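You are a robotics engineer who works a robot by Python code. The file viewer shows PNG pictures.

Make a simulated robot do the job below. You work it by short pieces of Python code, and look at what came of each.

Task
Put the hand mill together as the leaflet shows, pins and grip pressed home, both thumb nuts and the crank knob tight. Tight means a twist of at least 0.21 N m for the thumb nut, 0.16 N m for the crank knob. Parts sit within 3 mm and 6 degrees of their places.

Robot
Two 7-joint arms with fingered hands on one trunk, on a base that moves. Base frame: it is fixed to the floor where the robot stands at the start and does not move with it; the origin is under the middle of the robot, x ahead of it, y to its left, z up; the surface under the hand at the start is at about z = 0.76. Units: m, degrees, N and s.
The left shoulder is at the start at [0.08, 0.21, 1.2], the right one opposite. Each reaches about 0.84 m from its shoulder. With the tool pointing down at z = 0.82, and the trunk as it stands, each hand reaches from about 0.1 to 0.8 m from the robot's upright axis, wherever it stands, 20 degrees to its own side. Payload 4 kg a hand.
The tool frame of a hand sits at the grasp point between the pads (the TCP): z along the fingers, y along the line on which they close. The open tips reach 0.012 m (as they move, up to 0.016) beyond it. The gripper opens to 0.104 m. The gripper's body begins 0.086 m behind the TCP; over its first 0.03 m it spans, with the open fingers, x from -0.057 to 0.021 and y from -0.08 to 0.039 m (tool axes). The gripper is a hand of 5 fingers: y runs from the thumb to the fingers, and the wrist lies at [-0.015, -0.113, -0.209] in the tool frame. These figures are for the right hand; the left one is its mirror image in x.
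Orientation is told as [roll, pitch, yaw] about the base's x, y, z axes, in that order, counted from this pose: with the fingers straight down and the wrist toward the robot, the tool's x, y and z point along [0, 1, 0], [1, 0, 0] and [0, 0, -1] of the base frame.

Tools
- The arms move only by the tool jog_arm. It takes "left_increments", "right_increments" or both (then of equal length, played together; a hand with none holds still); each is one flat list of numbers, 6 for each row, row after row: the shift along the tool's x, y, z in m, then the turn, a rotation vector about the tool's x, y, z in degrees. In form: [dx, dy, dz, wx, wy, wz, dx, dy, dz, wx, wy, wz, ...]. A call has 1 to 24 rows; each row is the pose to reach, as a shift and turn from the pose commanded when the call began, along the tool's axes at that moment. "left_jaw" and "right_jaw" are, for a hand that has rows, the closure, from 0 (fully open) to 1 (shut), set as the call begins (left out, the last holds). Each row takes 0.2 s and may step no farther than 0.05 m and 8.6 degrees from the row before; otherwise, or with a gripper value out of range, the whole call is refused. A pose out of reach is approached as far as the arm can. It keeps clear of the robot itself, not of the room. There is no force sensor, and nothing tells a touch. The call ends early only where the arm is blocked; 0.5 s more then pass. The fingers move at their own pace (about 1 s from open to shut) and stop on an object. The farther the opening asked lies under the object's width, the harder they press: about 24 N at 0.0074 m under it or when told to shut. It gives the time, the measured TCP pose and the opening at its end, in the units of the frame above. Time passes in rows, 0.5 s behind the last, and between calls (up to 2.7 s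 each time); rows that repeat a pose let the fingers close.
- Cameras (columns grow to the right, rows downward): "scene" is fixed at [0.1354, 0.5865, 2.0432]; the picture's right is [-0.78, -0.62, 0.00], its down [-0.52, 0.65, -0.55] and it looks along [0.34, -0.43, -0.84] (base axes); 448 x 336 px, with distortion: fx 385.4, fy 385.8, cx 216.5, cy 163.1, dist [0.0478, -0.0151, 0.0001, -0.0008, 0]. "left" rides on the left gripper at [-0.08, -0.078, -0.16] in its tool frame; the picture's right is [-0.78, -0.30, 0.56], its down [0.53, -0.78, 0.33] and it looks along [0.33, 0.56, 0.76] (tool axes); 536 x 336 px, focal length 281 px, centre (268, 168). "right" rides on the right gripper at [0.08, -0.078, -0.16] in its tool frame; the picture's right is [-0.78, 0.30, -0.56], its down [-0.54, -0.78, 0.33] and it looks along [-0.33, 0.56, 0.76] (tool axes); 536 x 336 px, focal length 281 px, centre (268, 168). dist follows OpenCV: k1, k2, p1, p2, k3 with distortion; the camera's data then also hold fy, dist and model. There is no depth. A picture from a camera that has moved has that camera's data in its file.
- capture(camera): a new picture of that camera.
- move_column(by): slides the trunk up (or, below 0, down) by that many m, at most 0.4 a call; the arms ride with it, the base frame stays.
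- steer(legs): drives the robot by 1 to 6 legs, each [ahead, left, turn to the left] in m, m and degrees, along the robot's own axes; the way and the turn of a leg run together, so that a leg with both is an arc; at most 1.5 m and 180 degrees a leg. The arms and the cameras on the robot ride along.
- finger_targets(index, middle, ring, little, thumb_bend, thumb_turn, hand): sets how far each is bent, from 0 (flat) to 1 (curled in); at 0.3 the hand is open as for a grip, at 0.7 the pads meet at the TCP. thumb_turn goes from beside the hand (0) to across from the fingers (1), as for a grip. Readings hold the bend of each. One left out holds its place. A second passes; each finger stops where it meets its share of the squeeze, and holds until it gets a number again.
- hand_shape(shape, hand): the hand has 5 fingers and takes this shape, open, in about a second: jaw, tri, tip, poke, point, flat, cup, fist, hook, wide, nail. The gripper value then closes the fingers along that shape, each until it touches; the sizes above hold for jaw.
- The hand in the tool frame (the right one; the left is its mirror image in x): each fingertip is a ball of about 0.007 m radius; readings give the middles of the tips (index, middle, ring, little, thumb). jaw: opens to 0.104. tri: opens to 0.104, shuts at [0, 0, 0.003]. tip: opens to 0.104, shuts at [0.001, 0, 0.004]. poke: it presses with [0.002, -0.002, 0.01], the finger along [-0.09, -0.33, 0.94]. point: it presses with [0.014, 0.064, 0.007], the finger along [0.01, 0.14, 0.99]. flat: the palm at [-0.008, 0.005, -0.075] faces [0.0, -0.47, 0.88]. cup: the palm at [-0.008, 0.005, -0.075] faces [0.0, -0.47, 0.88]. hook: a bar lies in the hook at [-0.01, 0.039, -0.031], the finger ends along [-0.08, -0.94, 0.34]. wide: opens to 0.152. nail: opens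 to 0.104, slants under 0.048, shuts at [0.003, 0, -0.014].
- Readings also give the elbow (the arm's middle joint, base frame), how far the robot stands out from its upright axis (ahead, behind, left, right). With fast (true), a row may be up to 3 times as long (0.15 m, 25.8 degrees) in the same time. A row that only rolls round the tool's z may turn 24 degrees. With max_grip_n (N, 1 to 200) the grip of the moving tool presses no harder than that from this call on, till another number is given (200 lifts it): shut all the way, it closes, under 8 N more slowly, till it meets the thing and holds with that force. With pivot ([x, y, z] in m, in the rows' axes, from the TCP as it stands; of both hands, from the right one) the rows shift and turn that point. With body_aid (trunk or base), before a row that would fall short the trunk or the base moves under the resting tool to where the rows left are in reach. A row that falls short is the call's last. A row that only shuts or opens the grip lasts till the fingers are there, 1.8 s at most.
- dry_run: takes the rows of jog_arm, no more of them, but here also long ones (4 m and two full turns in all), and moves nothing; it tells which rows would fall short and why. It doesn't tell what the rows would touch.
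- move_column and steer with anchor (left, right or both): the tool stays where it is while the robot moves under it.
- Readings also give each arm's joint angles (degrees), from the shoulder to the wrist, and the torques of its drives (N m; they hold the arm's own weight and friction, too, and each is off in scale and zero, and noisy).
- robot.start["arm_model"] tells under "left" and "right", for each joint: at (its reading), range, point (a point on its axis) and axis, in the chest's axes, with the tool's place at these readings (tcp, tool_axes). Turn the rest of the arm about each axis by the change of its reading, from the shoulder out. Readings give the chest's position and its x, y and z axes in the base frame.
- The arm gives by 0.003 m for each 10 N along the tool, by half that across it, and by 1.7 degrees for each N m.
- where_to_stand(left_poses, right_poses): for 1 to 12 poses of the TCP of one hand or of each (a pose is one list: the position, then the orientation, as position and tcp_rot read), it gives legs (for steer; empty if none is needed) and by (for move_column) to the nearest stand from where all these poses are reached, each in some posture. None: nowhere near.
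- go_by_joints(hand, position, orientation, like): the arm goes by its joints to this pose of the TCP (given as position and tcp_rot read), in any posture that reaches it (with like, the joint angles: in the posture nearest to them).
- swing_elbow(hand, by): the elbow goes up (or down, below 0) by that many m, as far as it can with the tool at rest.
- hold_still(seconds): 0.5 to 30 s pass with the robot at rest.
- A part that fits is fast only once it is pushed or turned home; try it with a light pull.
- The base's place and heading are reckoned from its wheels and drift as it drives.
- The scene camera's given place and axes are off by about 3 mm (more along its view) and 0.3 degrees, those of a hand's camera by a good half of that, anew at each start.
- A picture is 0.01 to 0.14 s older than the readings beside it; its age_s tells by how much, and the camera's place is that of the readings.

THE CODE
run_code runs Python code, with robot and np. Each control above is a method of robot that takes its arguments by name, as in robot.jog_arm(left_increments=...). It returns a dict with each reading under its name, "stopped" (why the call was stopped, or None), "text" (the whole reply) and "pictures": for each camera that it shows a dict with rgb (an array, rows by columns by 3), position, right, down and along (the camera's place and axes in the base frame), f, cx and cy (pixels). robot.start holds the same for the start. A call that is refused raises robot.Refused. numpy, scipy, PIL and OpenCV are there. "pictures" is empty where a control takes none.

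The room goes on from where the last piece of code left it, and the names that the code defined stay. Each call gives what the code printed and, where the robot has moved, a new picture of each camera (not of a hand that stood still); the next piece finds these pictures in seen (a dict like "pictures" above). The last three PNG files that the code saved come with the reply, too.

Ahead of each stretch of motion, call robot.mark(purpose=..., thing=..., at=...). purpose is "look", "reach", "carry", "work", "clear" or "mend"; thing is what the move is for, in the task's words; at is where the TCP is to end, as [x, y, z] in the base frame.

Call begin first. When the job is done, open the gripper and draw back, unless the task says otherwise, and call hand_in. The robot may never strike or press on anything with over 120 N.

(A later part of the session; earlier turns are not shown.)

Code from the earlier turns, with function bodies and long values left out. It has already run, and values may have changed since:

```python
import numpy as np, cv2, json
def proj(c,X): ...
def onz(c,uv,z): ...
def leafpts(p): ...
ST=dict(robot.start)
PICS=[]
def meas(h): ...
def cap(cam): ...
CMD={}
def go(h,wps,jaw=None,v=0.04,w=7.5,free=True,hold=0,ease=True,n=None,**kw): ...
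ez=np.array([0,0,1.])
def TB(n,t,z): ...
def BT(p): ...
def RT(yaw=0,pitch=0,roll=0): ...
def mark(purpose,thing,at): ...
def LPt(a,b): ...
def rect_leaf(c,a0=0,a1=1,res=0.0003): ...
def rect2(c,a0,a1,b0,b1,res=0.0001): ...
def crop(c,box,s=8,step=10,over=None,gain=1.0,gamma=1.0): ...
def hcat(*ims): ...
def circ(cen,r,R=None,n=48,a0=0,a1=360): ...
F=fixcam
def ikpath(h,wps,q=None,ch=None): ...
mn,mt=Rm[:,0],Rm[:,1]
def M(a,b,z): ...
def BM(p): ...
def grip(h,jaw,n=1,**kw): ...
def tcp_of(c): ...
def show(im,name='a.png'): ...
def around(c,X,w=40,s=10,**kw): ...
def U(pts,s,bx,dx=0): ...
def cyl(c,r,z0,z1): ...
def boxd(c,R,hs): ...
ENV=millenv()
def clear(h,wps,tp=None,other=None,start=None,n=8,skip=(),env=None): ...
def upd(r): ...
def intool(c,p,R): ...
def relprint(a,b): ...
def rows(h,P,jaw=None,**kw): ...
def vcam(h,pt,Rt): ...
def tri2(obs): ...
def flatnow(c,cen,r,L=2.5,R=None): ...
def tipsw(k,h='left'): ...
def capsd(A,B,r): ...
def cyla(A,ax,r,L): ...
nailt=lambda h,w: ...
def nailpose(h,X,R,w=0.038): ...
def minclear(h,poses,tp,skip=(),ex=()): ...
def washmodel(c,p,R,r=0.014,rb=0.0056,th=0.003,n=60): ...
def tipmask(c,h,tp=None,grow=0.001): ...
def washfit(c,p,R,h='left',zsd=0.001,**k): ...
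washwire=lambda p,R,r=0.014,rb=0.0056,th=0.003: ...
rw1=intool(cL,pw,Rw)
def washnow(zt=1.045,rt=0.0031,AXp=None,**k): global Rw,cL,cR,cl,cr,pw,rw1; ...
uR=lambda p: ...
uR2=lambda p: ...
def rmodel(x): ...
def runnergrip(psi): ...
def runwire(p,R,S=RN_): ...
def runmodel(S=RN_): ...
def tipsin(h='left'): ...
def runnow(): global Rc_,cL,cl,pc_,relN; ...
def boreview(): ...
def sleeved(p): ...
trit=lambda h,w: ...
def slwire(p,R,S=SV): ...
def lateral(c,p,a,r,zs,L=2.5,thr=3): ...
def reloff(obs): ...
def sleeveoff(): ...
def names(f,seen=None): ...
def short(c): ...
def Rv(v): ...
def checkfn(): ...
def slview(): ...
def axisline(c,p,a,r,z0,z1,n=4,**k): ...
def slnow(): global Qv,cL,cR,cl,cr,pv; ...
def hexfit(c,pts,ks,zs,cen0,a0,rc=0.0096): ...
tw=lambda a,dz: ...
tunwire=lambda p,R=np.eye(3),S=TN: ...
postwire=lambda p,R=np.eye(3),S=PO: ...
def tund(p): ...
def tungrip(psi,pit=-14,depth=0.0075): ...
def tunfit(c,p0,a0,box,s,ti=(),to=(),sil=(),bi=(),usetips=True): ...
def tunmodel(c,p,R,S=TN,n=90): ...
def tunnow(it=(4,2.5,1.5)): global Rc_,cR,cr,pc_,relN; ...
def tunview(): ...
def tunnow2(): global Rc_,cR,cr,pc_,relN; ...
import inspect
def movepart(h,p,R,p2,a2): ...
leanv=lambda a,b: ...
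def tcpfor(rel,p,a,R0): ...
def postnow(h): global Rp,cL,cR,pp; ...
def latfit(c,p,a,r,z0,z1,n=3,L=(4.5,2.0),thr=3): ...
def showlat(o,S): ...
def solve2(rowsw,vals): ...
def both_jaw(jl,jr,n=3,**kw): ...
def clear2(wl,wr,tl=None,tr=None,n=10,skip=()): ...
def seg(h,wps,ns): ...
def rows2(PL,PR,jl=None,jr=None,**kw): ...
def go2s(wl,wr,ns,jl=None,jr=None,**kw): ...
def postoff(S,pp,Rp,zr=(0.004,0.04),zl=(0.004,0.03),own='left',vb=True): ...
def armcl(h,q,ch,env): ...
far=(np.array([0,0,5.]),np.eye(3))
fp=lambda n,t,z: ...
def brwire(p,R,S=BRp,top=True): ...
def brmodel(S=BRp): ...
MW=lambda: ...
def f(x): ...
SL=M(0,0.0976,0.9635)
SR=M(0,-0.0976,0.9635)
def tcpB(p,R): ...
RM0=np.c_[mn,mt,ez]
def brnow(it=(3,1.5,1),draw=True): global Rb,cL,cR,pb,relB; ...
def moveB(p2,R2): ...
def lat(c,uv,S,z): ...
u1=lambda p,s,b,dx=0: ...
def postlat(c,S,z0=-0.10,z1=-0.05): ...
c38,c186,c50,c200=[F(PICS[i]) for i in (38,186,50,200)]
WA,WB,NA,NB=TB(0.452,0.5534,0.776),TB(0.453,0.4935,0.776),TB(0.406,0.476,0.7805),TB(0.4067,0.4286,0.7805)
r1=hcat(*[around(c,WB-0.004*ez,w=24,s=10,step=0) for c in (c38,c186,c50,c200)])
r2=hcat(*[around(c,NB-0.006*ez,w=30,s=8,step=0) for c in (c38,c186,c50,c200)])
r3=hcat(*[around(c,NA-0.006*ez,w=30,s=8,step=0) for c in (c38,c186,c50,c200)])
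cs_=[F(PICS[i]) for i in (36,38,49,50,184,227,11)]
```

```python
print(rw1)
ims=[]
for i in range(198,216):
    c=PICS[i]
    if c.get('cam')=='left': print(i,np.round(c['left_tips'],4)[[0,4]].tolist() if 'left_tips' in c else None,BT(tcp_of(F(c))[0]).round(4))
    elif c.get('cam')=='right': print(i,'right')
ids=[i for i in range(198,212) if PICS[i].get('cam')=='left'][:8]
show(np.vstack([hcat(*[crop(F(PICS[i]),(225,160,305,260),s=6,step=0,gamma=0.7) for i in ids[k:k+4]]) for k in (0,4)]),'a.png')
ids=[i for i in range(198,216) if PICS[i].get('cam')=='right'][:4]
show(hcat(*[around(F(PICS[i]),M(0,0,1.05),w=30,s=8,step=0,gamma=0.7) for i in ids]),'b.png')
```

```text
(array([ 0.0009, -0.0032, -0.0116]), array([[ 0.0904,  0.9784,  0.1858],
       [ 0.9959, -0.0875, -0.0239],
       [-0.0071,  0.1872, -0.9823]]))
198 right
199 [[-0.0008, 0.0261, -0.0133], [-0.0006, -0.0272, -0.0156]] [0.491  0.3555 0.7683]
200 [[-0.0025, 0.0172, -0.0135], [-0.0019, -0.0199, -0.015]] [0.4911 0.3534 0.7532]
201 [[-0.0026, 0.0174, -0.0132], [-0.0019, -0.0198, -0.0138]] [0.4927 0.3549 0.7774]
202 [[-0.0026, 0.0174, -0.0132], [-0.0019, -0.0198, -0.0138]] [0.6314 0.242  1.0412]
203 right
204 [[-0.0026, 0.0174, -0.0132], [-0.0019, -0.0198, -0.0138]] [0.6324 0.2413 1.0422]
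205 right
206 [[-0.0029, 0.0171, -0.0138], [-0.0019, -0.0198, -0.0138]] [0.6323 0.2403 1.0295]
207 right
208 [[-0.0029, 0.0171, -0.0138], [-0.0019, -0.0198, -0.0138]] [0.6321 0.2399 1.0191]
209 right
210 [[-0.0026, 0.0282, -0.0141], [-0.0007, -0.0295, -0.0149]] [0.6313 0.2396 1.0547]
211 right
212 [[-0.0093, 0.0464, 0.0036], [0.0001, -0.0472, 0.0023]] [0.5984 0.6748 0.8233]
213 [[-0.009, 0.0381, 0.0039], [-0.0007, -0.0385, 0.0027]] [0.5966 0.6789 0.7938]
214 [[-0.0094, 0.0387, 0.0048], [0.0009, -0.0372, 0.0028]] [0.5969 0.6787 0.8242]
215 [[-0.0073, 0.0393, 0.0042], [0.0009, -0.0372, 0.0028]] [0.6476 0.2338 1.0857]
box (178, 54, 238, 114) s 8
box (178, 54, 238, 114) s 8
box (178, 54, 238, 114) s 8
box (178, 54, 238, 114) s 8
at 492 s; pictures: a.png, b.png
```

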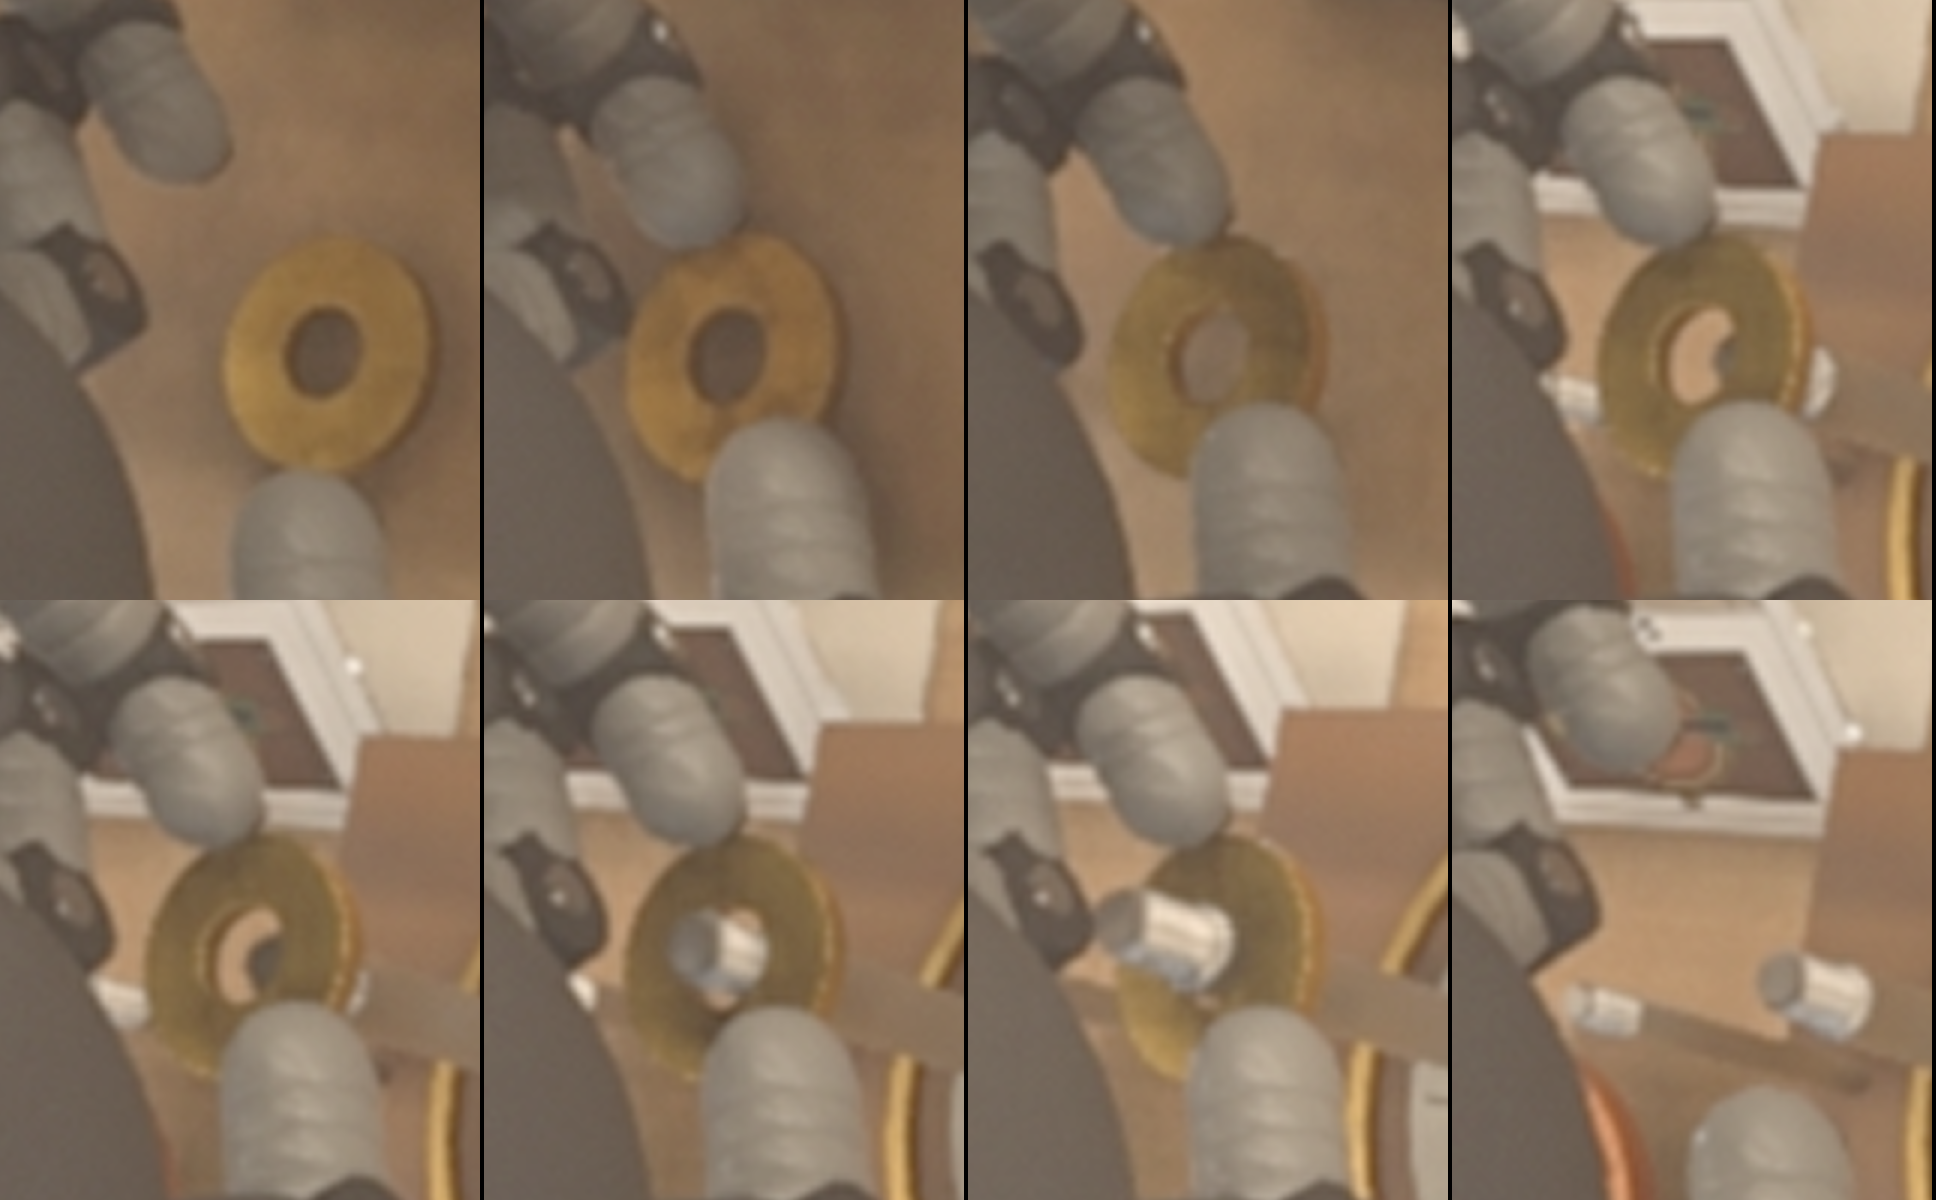

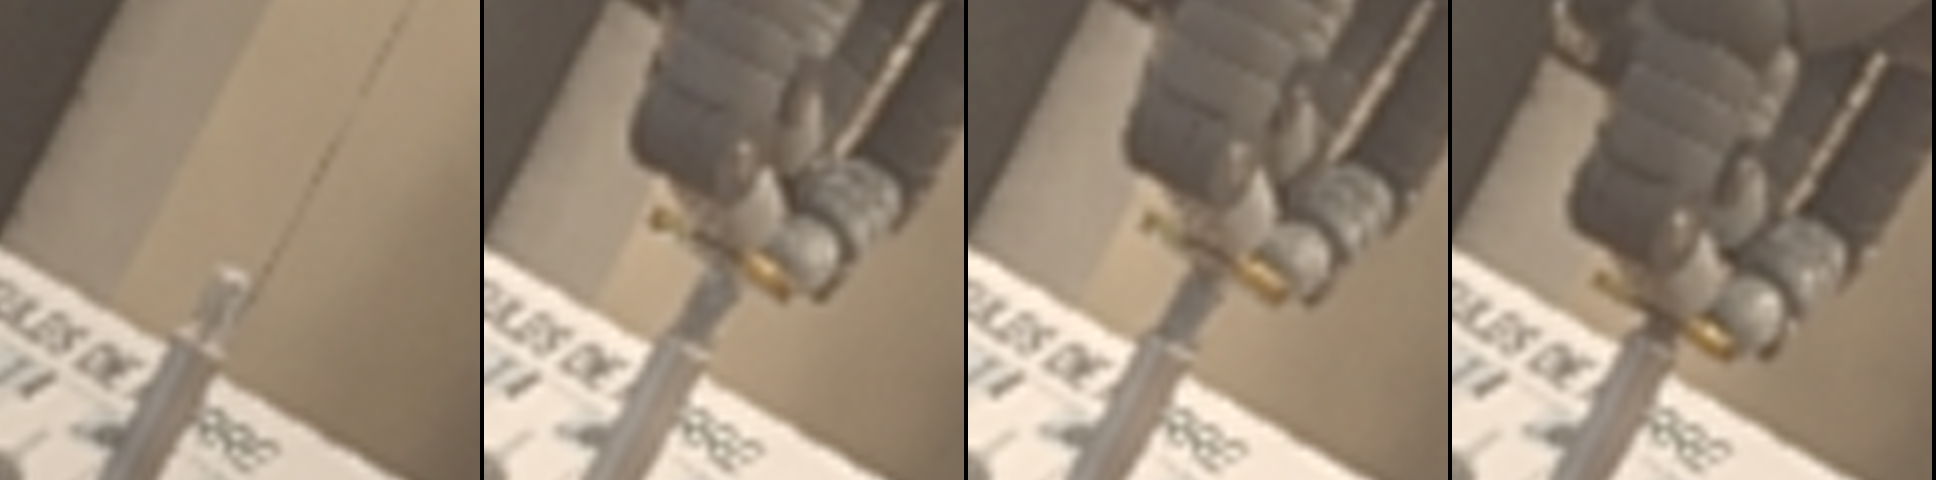

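```python
c227=F(PICS[227]);c51=F(PICS[51]);c39=F(PICS[39])
show(hcat(crop(c227,(310,0,470,160),s=6,step=20),crop(c51,(230,110,390,270),s=6,step=20)),'a.png')
for uv in U([(200,1048),(272,1005),(360,855)],6,(120,90,400,290)): print(BT(onz(F(PICS[288]),uv,0.778)).round(4))
```

```text
[0.3934 0.5626 0.778 ]
[0.395  0.5175 0.778 ]
[0.4494 0.4338 0.778 ]
at 492 s; pictures: a.png
```

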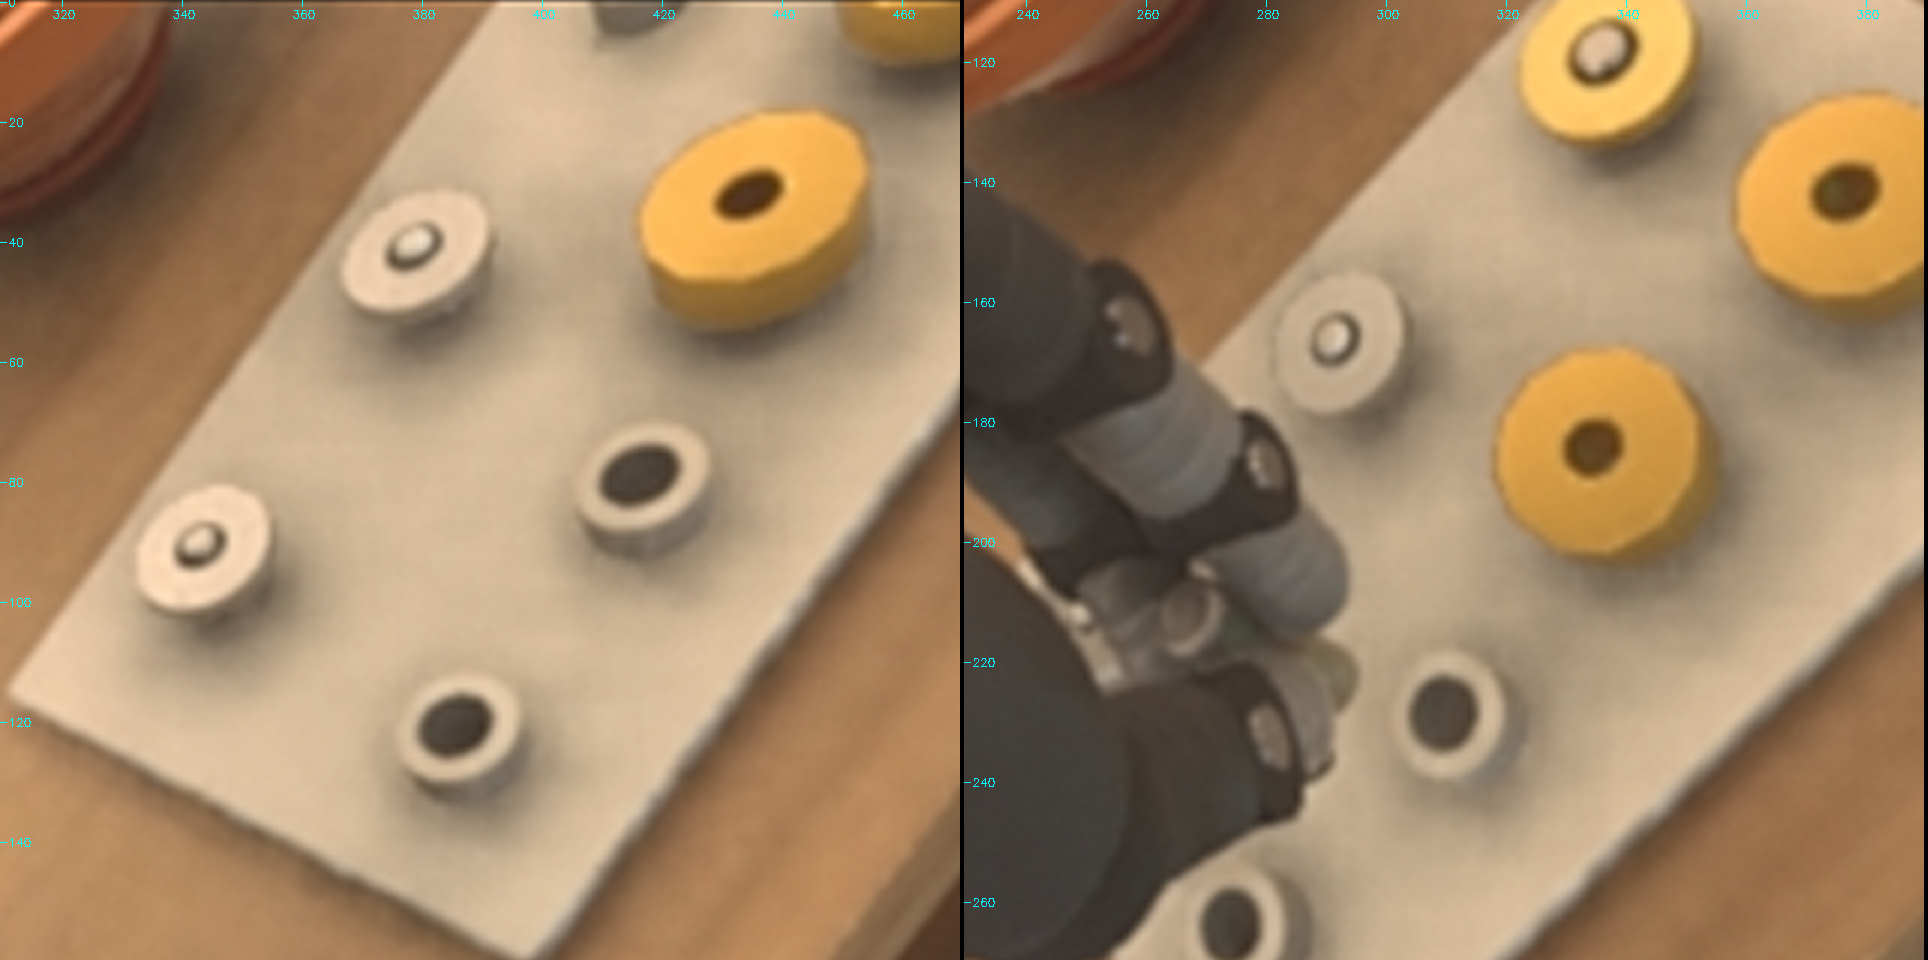

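```python
ZB=0.9455
def bridged(P):
    a=boxd(M(0,0,ZB-0.0064),RM0,np.array([0.0177,0.1134,0.0064]))(P);return np.minimum(a,cyl(M(0,0,0),0.042,ZB-0.0128,ZB)(P))
ENV['bridge']=bridged
for k,(n_,t_) in dict(hoA=(0.401,0.564),hoB=(0.402,0.519)).items(): ENV[k]=cyl(TB(n_,t_,0),0.009,0.76,0.775)
ENV['stand']=cyl(TB(0.453,0.4335,0),0.007,0.76,0.778)
def nailgrip(X,R,h='left',dz=0.0025):
    """X: middle of the washer's thickness"""
    tp=nailt(h,0.024);return X+dz*ez-R@((tp[0]+tp[4])/2),R
for yw in (-30,-45,-60,-80):
    g=nailgrip(WB-0.0015*ez,RT(yw));print(yw,end=' ');clear('left',[g],start=(g[0]+0.05*ez,g[1]),tp=nailt('left',0.036),other=far,skip=('swB','table'))
g=nailgrip(WB-0.0015*ez,RT(-40));ikpath('left',[(TB(0.48,0.48,0.90),RT(-36,-12)),(g[0]+0.03*ez,g[1]),g])
obsR=(M(-0.016,-0.29,0.965),RT(55,-36));c=vcam('right',*obsR);print(BM(c['position']),proj(c,np.array([SL,SR,M(0,0,1.045)])).round())
p,R=CMD['right'];wr=[(p+0.05*ez,R),(p+0.095*ez,R),(M(-0.005,-0.10,1.07),RT(38,-10)),(M(-0.01,-0.22,1.02),RT(50,-28)),obsR]
clear('right',wr,tp=trit('right',0.097),other=far);ikpath('right',wr)
for yw in (-10,-30):
    w=nailgrip(SR+0.002*ez,RT(yw));clear('left',[w,(w[0]-0.012*ez,w[1])],start=w,tp=nailt('left',0.036),other=obsR,skip=('studR',));ikpath('left',[w])
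```

```text
-30 left {'hoB': (4, np.float64(1.0), 49), 'hopper': (7, np.float64(0.75), 15), 'nutA': (14, np.float64(1.0), 50), 'swA': (26, np.float64(1.0), 33)}
-45 left {'hoB': (8, np.float64(1.0), 49), 'hopper': (16, np.float64(1.0), 37), 'nutA': (22, np.float64(1.0), 51), 'swA': (22, np.float64(1.0), 49), 'stand': (26, np.float64(1.0), 17), 'hoA': (29, np.float64(1.0), 49)}
-60 left {'hopper': (9, np.float64(1.0), 38), 'swA': (12, np.float64(1.0), 49), 'stand': (16, np.float64(1.0), 17), 'hoB': (16, np.float64(1.0), 49), 'nutA': (28, np.float64(1.0), 51), 'hoA': (29, np.float64(1.0), 49)}
-80 left {'swA': (3, np.float64(1.0), 49), 'hopper': (5, np.float64(1.0), 38), 'stand': (6, np.float64(1.0), 17), 'hoB': (28, np.float64(1.0), 50), 'nutA': (29, np.float64(1.0), 19)}
left [0.48 0.48 0.9 ] [ 22.  12.  11. 108.  43. -95. -55.] err 0.0 0.0 elbow [0.16 0.44 0.92]
left [0.4551 0.4945 0.7922] [ 38.   7. -10.  97.  35. -88. -65.] err 0.0 0.0 elbow [0.12 0.44 0.91]
left [0.4551 0.4945 0.7621] [ 41.   5. -13.  92.  35. -83. -68.] err 0.0 0.0 elbow [0.12 0.44 0.91]
[-0.1726 -0.3711  1.0486] [[133.  18.]
 [180.  86.]
 [188. -10.]]
right {'sleeve': (3, np.float64(0.12), 33), 'spindle': (7, np.float64(0.12), 1), 'bridge': (24, np.float64(0.12), 19)}
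right [0.6278 0.2434 1.0206] [ 14.  84. -78.  75.  60. -69.  32.] err 0.0 0.0 elbow [ 0.4  -0.08  1.18]
right [0.6278 0.2434 1.0656] [ 13.  87. -72.  74.  62. -75.  30.] err 0.0 0.0 elbow [ 0.4  -0.07  1.19]
right [0.6248 0.1406 1.07  ] [ 36.  77. -66.  88.  68. -66.   8.] err 0.0 0.0 elbow [ 0.34 -0.17  1.14]
right [0.6212 0.0206 1.02  ] [ 48.  48. -43.  83.  81. -70. -46.] err 0.0 0.0 elbow [ 0.25 -0.16  1.  ]
right [ 0.616  -0.0495  0.965 ] [ 52.  44. -36.  65.  94. -78. -73.] err 0.0 0.0 elbow [ 0.23 -0.15  0.99]
left {'bridge': (4, np.float64(2.0), 19), 'postR': (20, np.float64(2.0), 19)}
left [0.6312 0.145  0.9531] [-44.  53.  24.  66. -27. -79.  10.] err 0.0 0.0 elbow [0.27 0.26 1.02]
left {'bridge': (3, np.float64(2.0), 19), 'postR': (20, np.float64(2.0), 19), 'sleeve': (28, np.float64(2.0), 11), 'spindle': (28, np.float64(2.0), 11)}
left [0.6317 0.1444 0.9531] [-37.  52.  19.  66.  -9. -79. -11.] err 0.0 0.0 elbow [0.29 0.29 1.01]
at 492 s; pictures: none, as the robot has not moved
```

```python
YW=-45;g=nailgrip(WB-0.0015*ez,RT(YW))
mark('reach','steel washer',g[0])
r=upd(robot.hand_shape(shape='nail',hand='left'))
wl=[(TB(0.515,0.455,0.955),RT(-32,-27)),(TB(0.485,0.475,0.92),RT(-37,-16)),(TB(0.46,0.49,0.86),RT(-43,-4)),(g[0]+0.04*ez,g[1]),(g[0]+0.022*ez,g[1])]
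clear2(wl,wr,nailt('left',0.05),trit('right',0.097))
r=go2s(wl,wr,[3,2,4,4,3],jl=0.67)
cL=F(cap('left'));cR=F(cap('right'));print(np.array(ST['left_fingertips']),ST['left_joint angles'])
pt,Rt=tcp_of(cL);tp=pt+np.array(ST['left_fingertips'])[[0,4]]@Rt.T
WS=dict(r=0.012,rb=0.0046,th=0.003)
show(around(cL,WB,w=45,s=11,over=washwire(WB,np.eye(3),**WS)[::2]+[x for x in tp],gamma=0.8),'a.png')
```

```text
hands 148 0.0
left {'hopper': (15, np.float64(5.0), 15), 'swB': (21, np.float64(5.0), 51), 'hoB': (24, np.float64(5.0), 51), 'nutA': (29, np.float64(5.0), 51)}
right {'sleeve': (3, np.float64(0.12), 33), 'spindle': (7, np.float64(0.12), 1), 'bridge': (24, np.float64(0.12), 19)}
left T [0.4562 0.4931 0.785 ] w 0.0348 err [ 1.1 -1.2  0.9] deg 0.2 stopped None t 497.7
right T [ 0.6156 -0.0509  0.9655] w 0.0973 err [-0.3 -1.5  0.5] deg 0.4 stopped None t 497.7
pic 306 left
pic 307 right
[[-0.002   0.0244 -0.014 ]
 [ 0.0092 -0.004  -0.0468]
 [ 0.0251 -0.0069 -0.0545]
 [ 0.0367 -0.0085 -0.0606]
 [-0.0008 -0.0249 -0.0151]] [-9.0, 10.8, 44.5, 94.1, 29.2, -94.2, -76.3]
box (238, 176, 328, 266) s 11
at 498 s; pictures: scene, right, left, a.png
```

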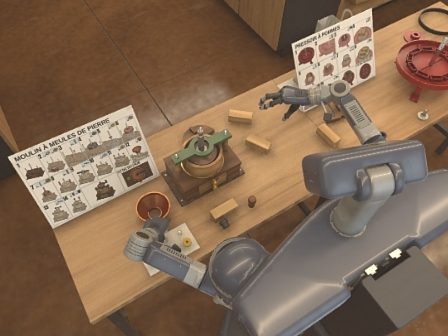

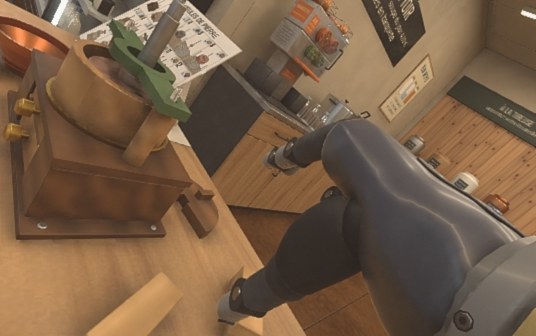

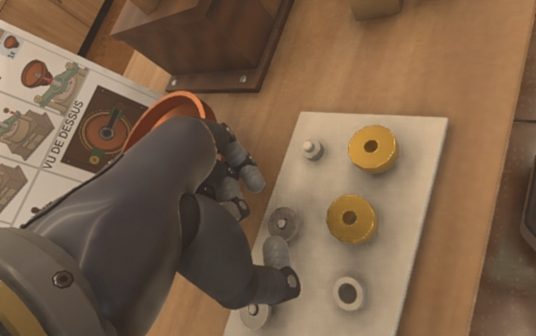

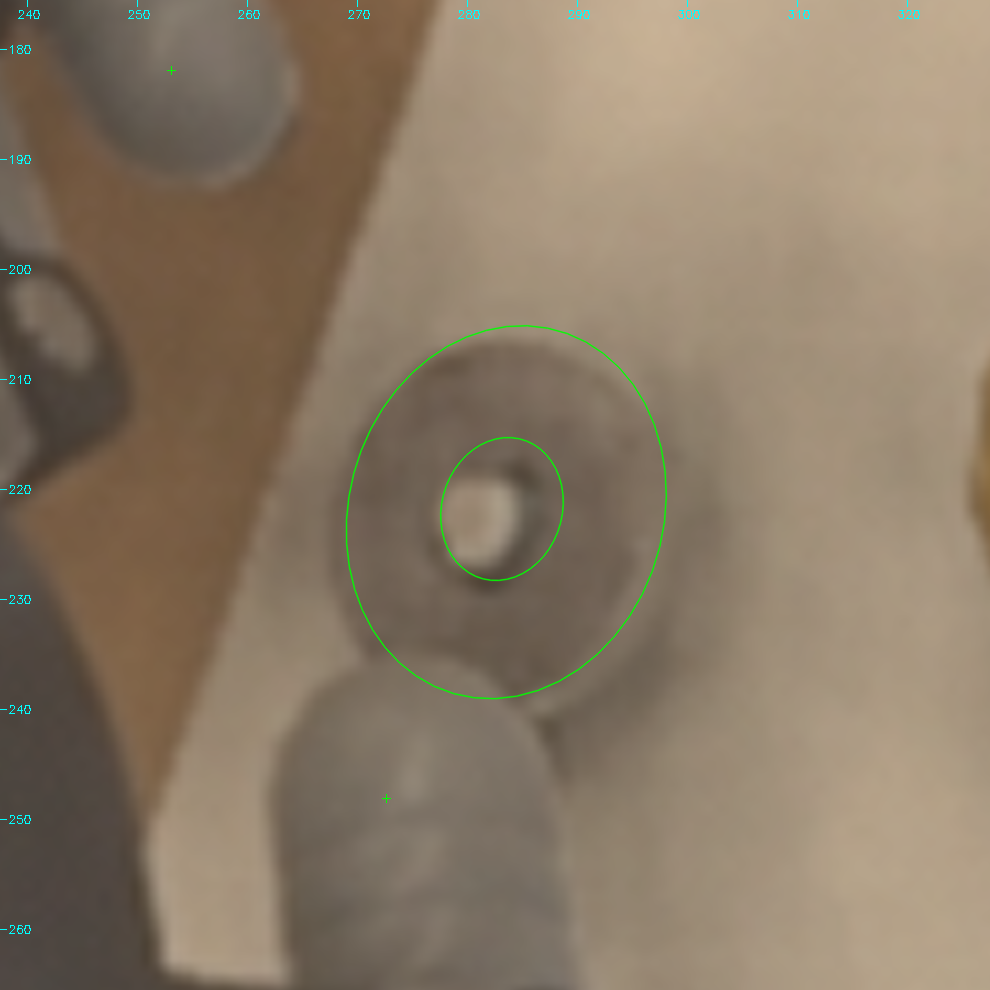

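```python
c306=cL;WB2=onz(cL,(281.7,223.3),0.776);print(BT(WB2));dW=WB2-WB
g=nailgrip(WB2-0.0015*ez,RT(YW))
r=go('left',[(g[0]+0.005*ez,g[1],0.008),g+(0.003,)],hold=0)
cL=F(cap('left'));pt,Rt=tcp_of(cL);tp=pt+np.array(ST['left_fingertips'])[[0,4]]@Rt.T;print('tips z',tp[:,2],'washer in tool',Rt.T@(WB2-pt))
show(around(cL,WB2,w=45,s=11,over=washwire(WB2,np.eye(3),**WS)[::2]+[x for x in tp],gamma=0.8),'a.png')
```

```text
[0.4537 0.4949 0.776 ]
left T [0.4562 0.496  0.764 ] w 0.0348 err mm [0.3 0.4 1.8] deg [-0.1 -0.1  0.1] t 499.0
pic 308 left
tips z [0.777 0.778] washer in tool [-0.0027 -0.0014 -0.0131]
box (220, 168, 310, 258) s 11
at 499 s; pictures: scene, left, a.png
```

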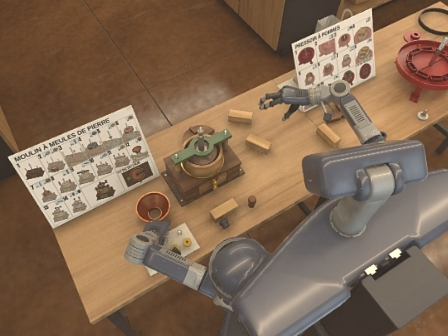

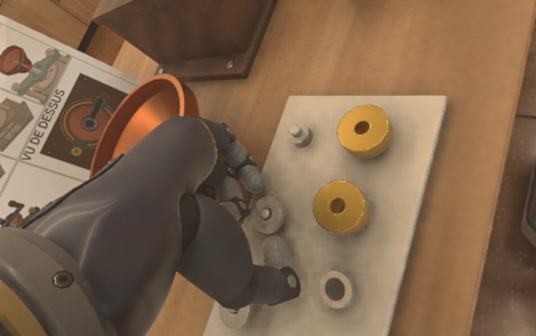

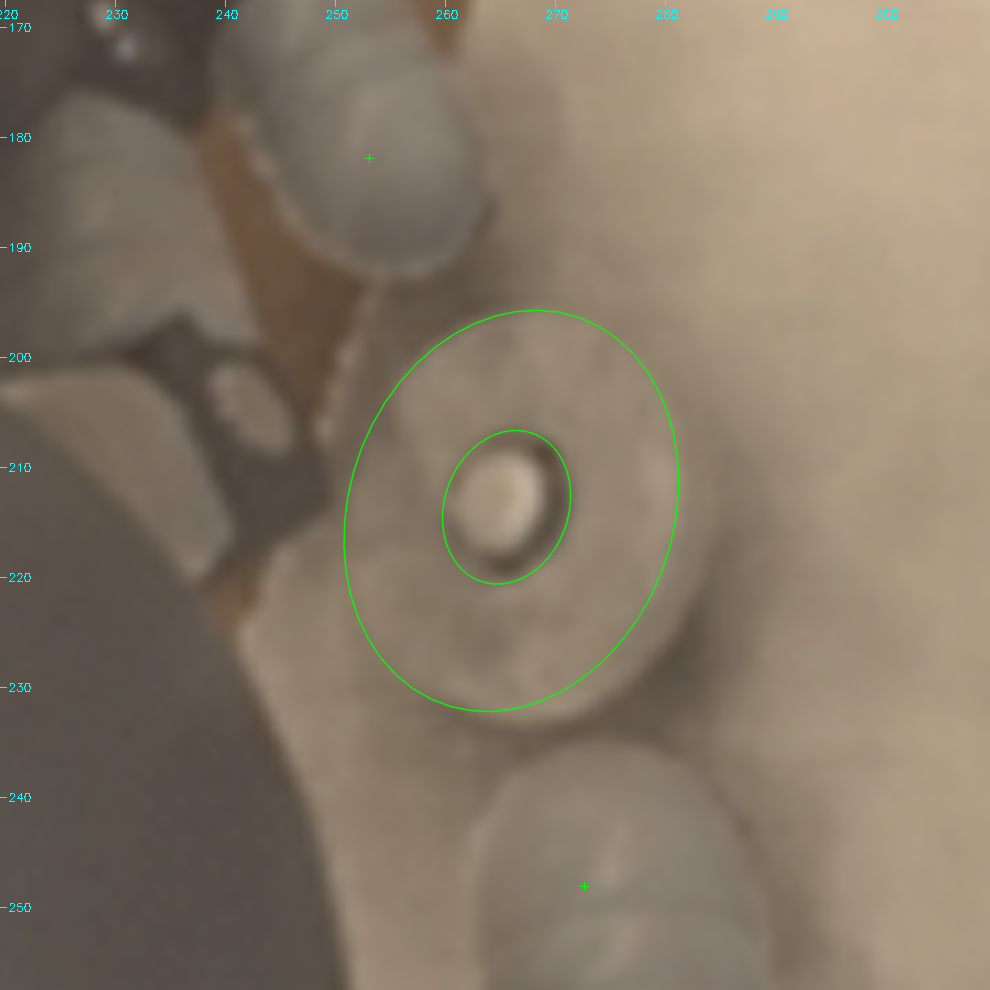

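```python
r=grip('left',1.0,2,max_grip_n=5)
pt,Rt=meas('left');rw1=(Rt.T@(WB2-pt),Rt.T@np.eye(3));rw1=(np.array([-0.0024,-0.001,-0.0131]),rw1[1])
p,R=CMD['left'];mark('carry','steel washer',SR)
r=rows('left',[(p+z*ez,R) for z in (0.004,0.01,0.018,0.026)])
cL=F(cap('left'));pt,Rt=tcp_of(cL);pw,Rw=pt+Rt@rw1[0],Rt@rw1[1];print(np.array(ST['left_fingertips'])[[0,4]])
WS=dict(r=0.012,rb=0.0046,th=0.0035)
pw,Rw=washfit(cL,pw,Rw,**WS);r2=intool(cL,pw,Rw);relprint(rw1,r2)
show(hcat(around(cL,pw,w=35,s=13,gamma=0.8),around(cL,pw,w=35,s=13,over=washwire(pw,Rw,**WS),gamma=0.8)),'a.png')
```

```text
left grip w 0.0185 bend [0.72, 0.96, 0.98, 1.0, 0.5, 1.0] err [-0.   0.1  0.3] t 500.5
[[-0.0031  0.0159 -0.0129]
 [ 0.0085 -0.0042 -0.0531]
 [ 0.0247 -0.0068 -0.0601]
 [ 0.0355 -0.0072 -0.0675]
 [-0.0033 -0.0184 -0.0145]]
left T [0.4575 0.4959 0.7893] w 0.0177 err [ 1.3 -0.1 -0.7] stopped None t 501.8
pic 309 left
[[-0.0036  0.0147 -0.0139]
 [-0.0031 -0.0178 -0.0134]]
n 41 med 0.12 sd [ 0.47  0.22  0.7   3.21  1.55 10.79] | T [0.4554 0.494  0.8024] lean [17.3 -0.8] heading 23.1
   in hand: shift [-0.4  0.5 -0.1] turn [ 13.  -11.4  -1.6]
box (229, 177, 299, 247) s 13
box (229, 177, 299, 247) s 13
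at 502 s; pictures: scene, left, a.png
```

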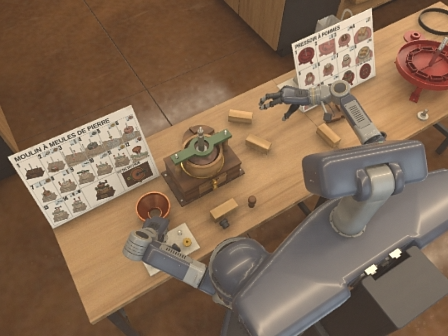

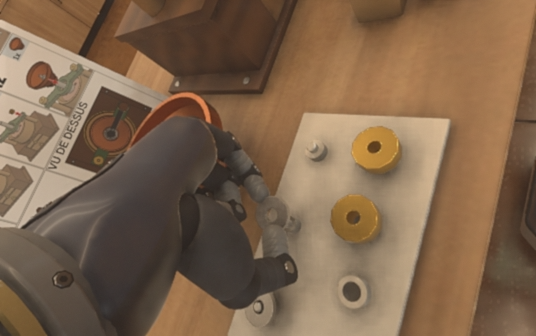

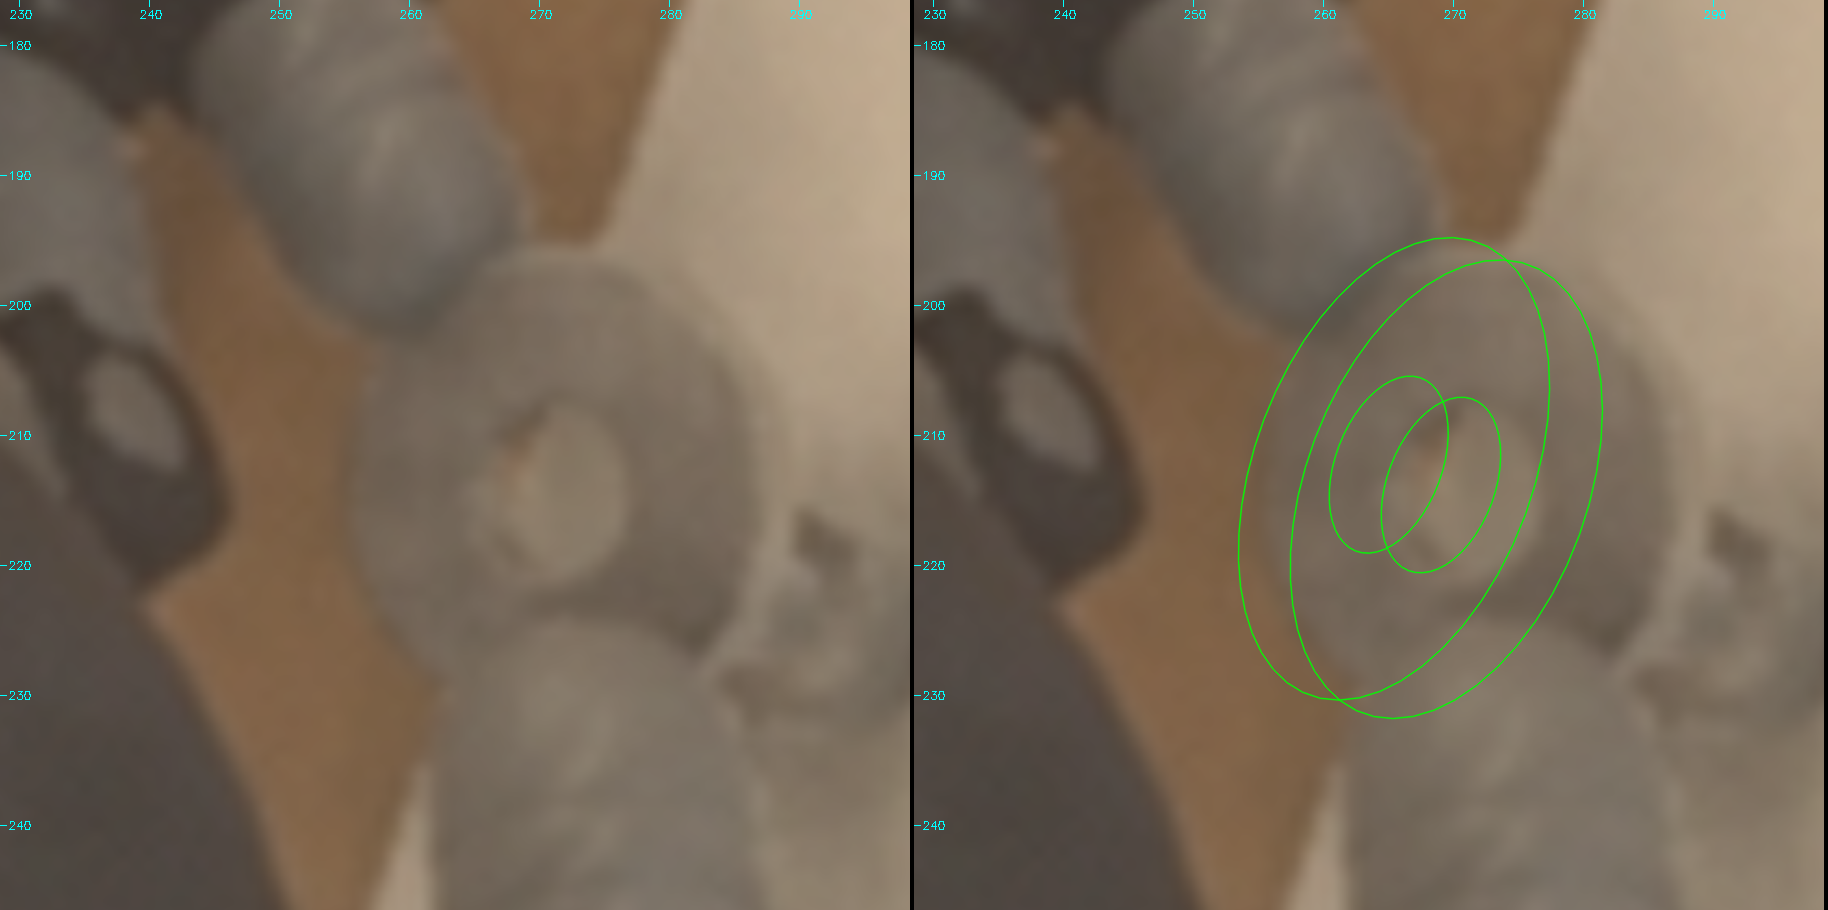

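```python
p0=pt+Rt@rw1[0];p0=onz(cL,(270.2,213.3),p0[2]-0.001)
pw,Rw=washfit(cL,p0,np.eye(3),**WS);r2=intool(cL,pw,Rw);relprint(rw1,r2);print(r2[0])
show(hcat(around(cL,pw,w=35,s=13,gamma=0.8),around(cL,pw,w=35,s=13,over=washwire(pw,Rw,**WS),gamma=0.8)),'a.png')
```

```text
n 59 med 0.22 sd [ 0.78  0.35  1.23  1.19  2.29 11.3 ] | T [0.4502 0.4942 0.8026] lean [-2.9  9.3] heading 29.9
   in hand: shift [-3.9 -3.3 -0.3] turn [-8.3 -5.2 -9.5]
[-0.0063 -0.0043 -0.0134]
box (235, 179, 305, 249) s 13
box (235, 179, 305, 249) s 13
at 502 s; pictures: a.png
```

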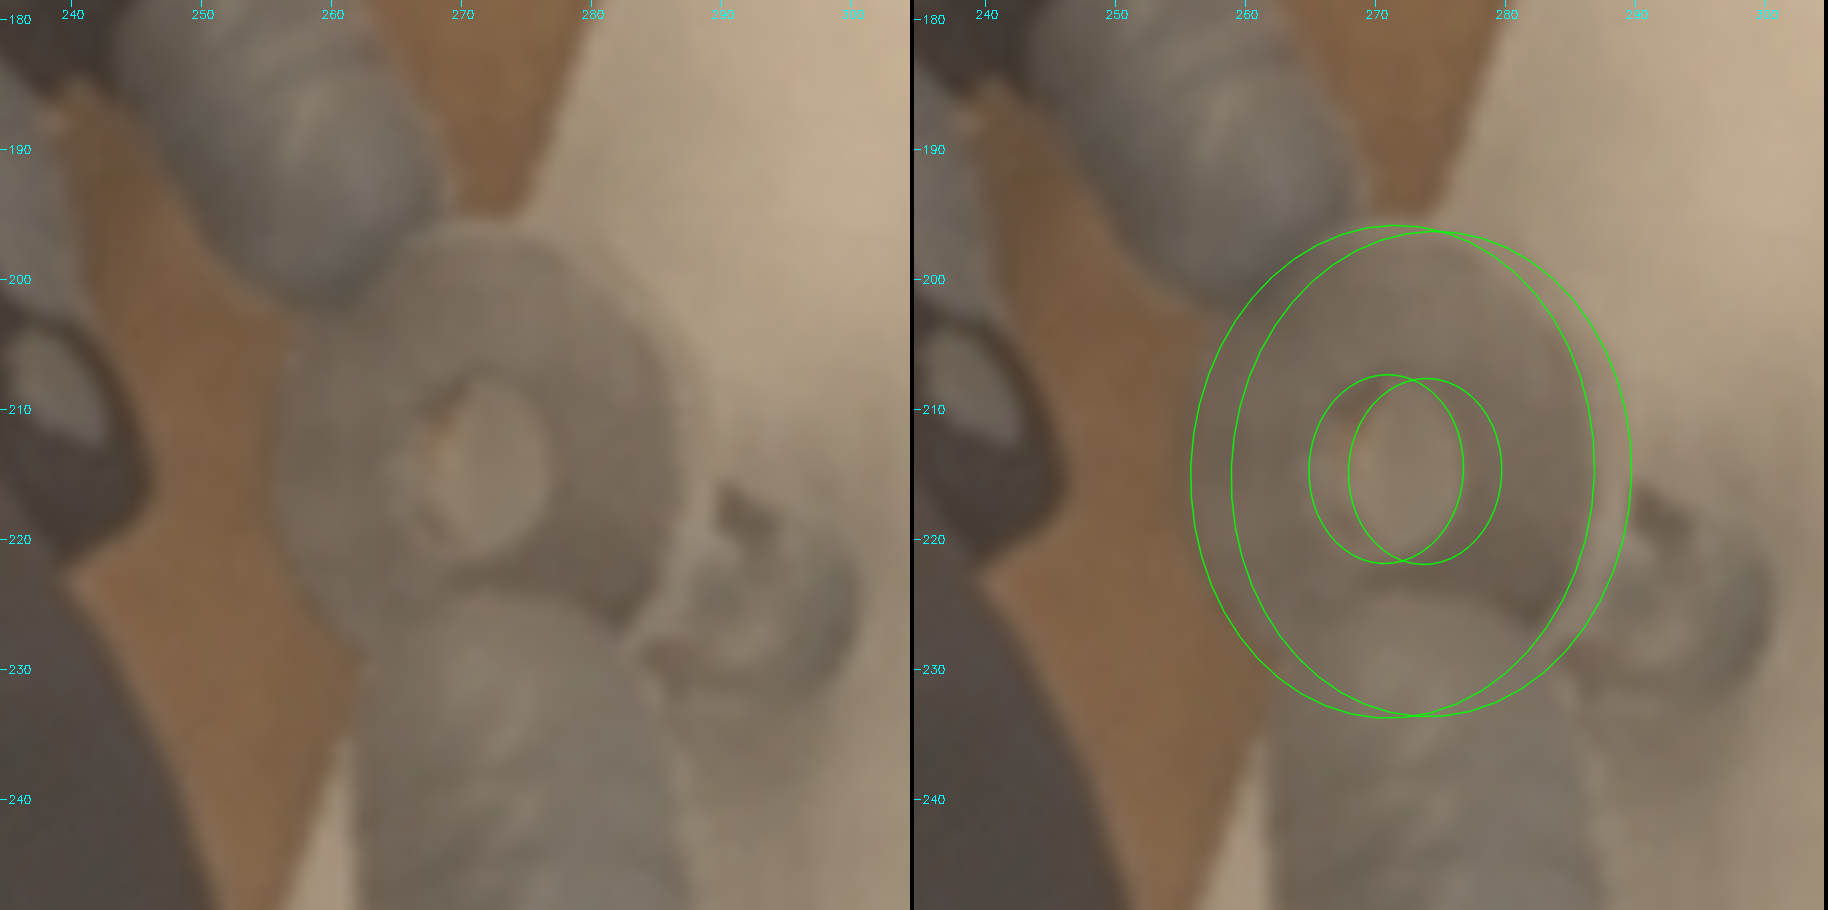

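```python
def slide_on_ray(c,p,h='left'):
    """move a fitted point along its ray till it lies between the two tips"""
    pt,Rt=tcp_of(c);tp=np.array(ST[h+'_fingertips'])[[0,4]].mean(0);v=Rt.T@(p-c['position']);v/=np.linalg.norm(v);q=Rt.T@(p-pt);k=(tp[:2]-q[:2])@v[:2]/(v[:2]@v[:2]);print('slide',round(k*1000,1),(q+k*v).round(4));return p+k*(Rt@v)
pw=slide_on_ray(cL,pw);rw1=intool(cL,pw,Rw)
R3=RT(-15);w3=(SR+0.0105*ez-R3@rw1[0],R3)
wl=[(TB(0.465,0.47,0.88),RT(-40)),(TB(0.49,0.36,0.975),RT(-28)),(TB(0.53,0.21,0.99),RT(-18)),(w3[0]+0.012*ez-0.02*mn,R3),(w3[0]+0.003*ez,R3),w3]
clear('left',wl);ikpath('left',wl)
r=go('left',[wl[0]+(0.025,),wl[1]+(0.035,),wl[2]+(0.035,),wl[3]+(0.03,),wl[4]+(0.01,),wl[5]+(0.004,)],hold=1)
def washnow2(S,own=True):
    global cL,cR,pw,Rw,rw1
    cL=F(cap('left'));cR=F(cap('right'));pt,Rt=tcp_of(cL);pw,Rw=pt+Rt@rw1[0],Rt@rw1[1]
    st=[(circ(S,0.0032),(255,0,0)),(circ(np.r_[S[:2],ZB],0.0048),(255,0,0))]
    show(hcat(around(cL,S,w=30,s=15,gamma=0.8),around(cR,S+0.003*ez,w=25,s=18,gamma=0.8)),'a.png')
    show(hcat(around(cL,S,w=30,s=15,over=washwire(pw,Rw,**WS)+st,gamma=0.8),around(cR,S+0.003*ez,w=25,s=18,over=washwire(pw,Rw,**WS)[:2]+st,gamma=0.8)),'b.png')
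    print('washer',(BM(pw)-BM(S)).round(4),np.array(ST['left_fingertips'])[[0,4]].tolist())
washnow2(SR)
```

```text
slide 6.9 [-0.0035 -0.0014 -0.0079]
left {'studR': (12, np.float64(6.0), 51), 'sleeve': (21, np.float64(3.5), 38), 'spindle': (22, np.float64(3.5), 37), 'hopper': (24, np.float64(0.12), 15), 'bridge': (26, np.float64(6.0), 51), 'swB': (29, np.float64(0.12), 51)}
left [0.465 0.47  0.88 ] [  16.   15.   10.  107.   32. -102.  -54.] err 0.0 0.0 elbow [0.17 0.44 0.92]
left [0.49  0.36  0.975] [  31.   32.  -38.  116.   31. -101.   -2.] err 0.1 0.0 elbow [0.23 0.51 0.95]
left [0.53 0.21 0.99] [ 14.  59. -63. 100.  31. -93.  44.] err 0.0 0.0 elbow [0.35 0.51 1.05]
left [0.6121 0.1459 0.9781] [  1.  68. -64.  72.  34. -80.  46.] err 0.0 0.0 elbow [0.39 0.45 1.09]
left [0.6321 0.1461 0.9691] [  0.  71. -67.  67.  37. -76.  45.] err 0.0 0.0 elbow [0.39 0.45 1.1 ]
left [0.6321 0.1461 0.9661] [  1.  72. -70.  67.  39. -74.  46.] err 0.0 0.0 elbow [0.4  0.45 1.11]
left T [0.631  0.1441 0.9638] w 0.0155 err mm [-1.1 -2.  -2.3] deg [-0.1  0.1 -0.3] t 506.3
pic 310 left
pic 311 right
box (244, 188, 304, 248) s 15
box (155, 60, 205, 110) s 18
box (244, 188, 304, 248) s 15
box (155, 60, 205, 110) s 18
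washer [-0.0001 -0.0022  0.0079] [[-0.0026, 0.0145, -0.0137], [-0.0033, -0.0174, -0.0148]]
at 506 s; pictures: scene, left, a.png, b.png
```

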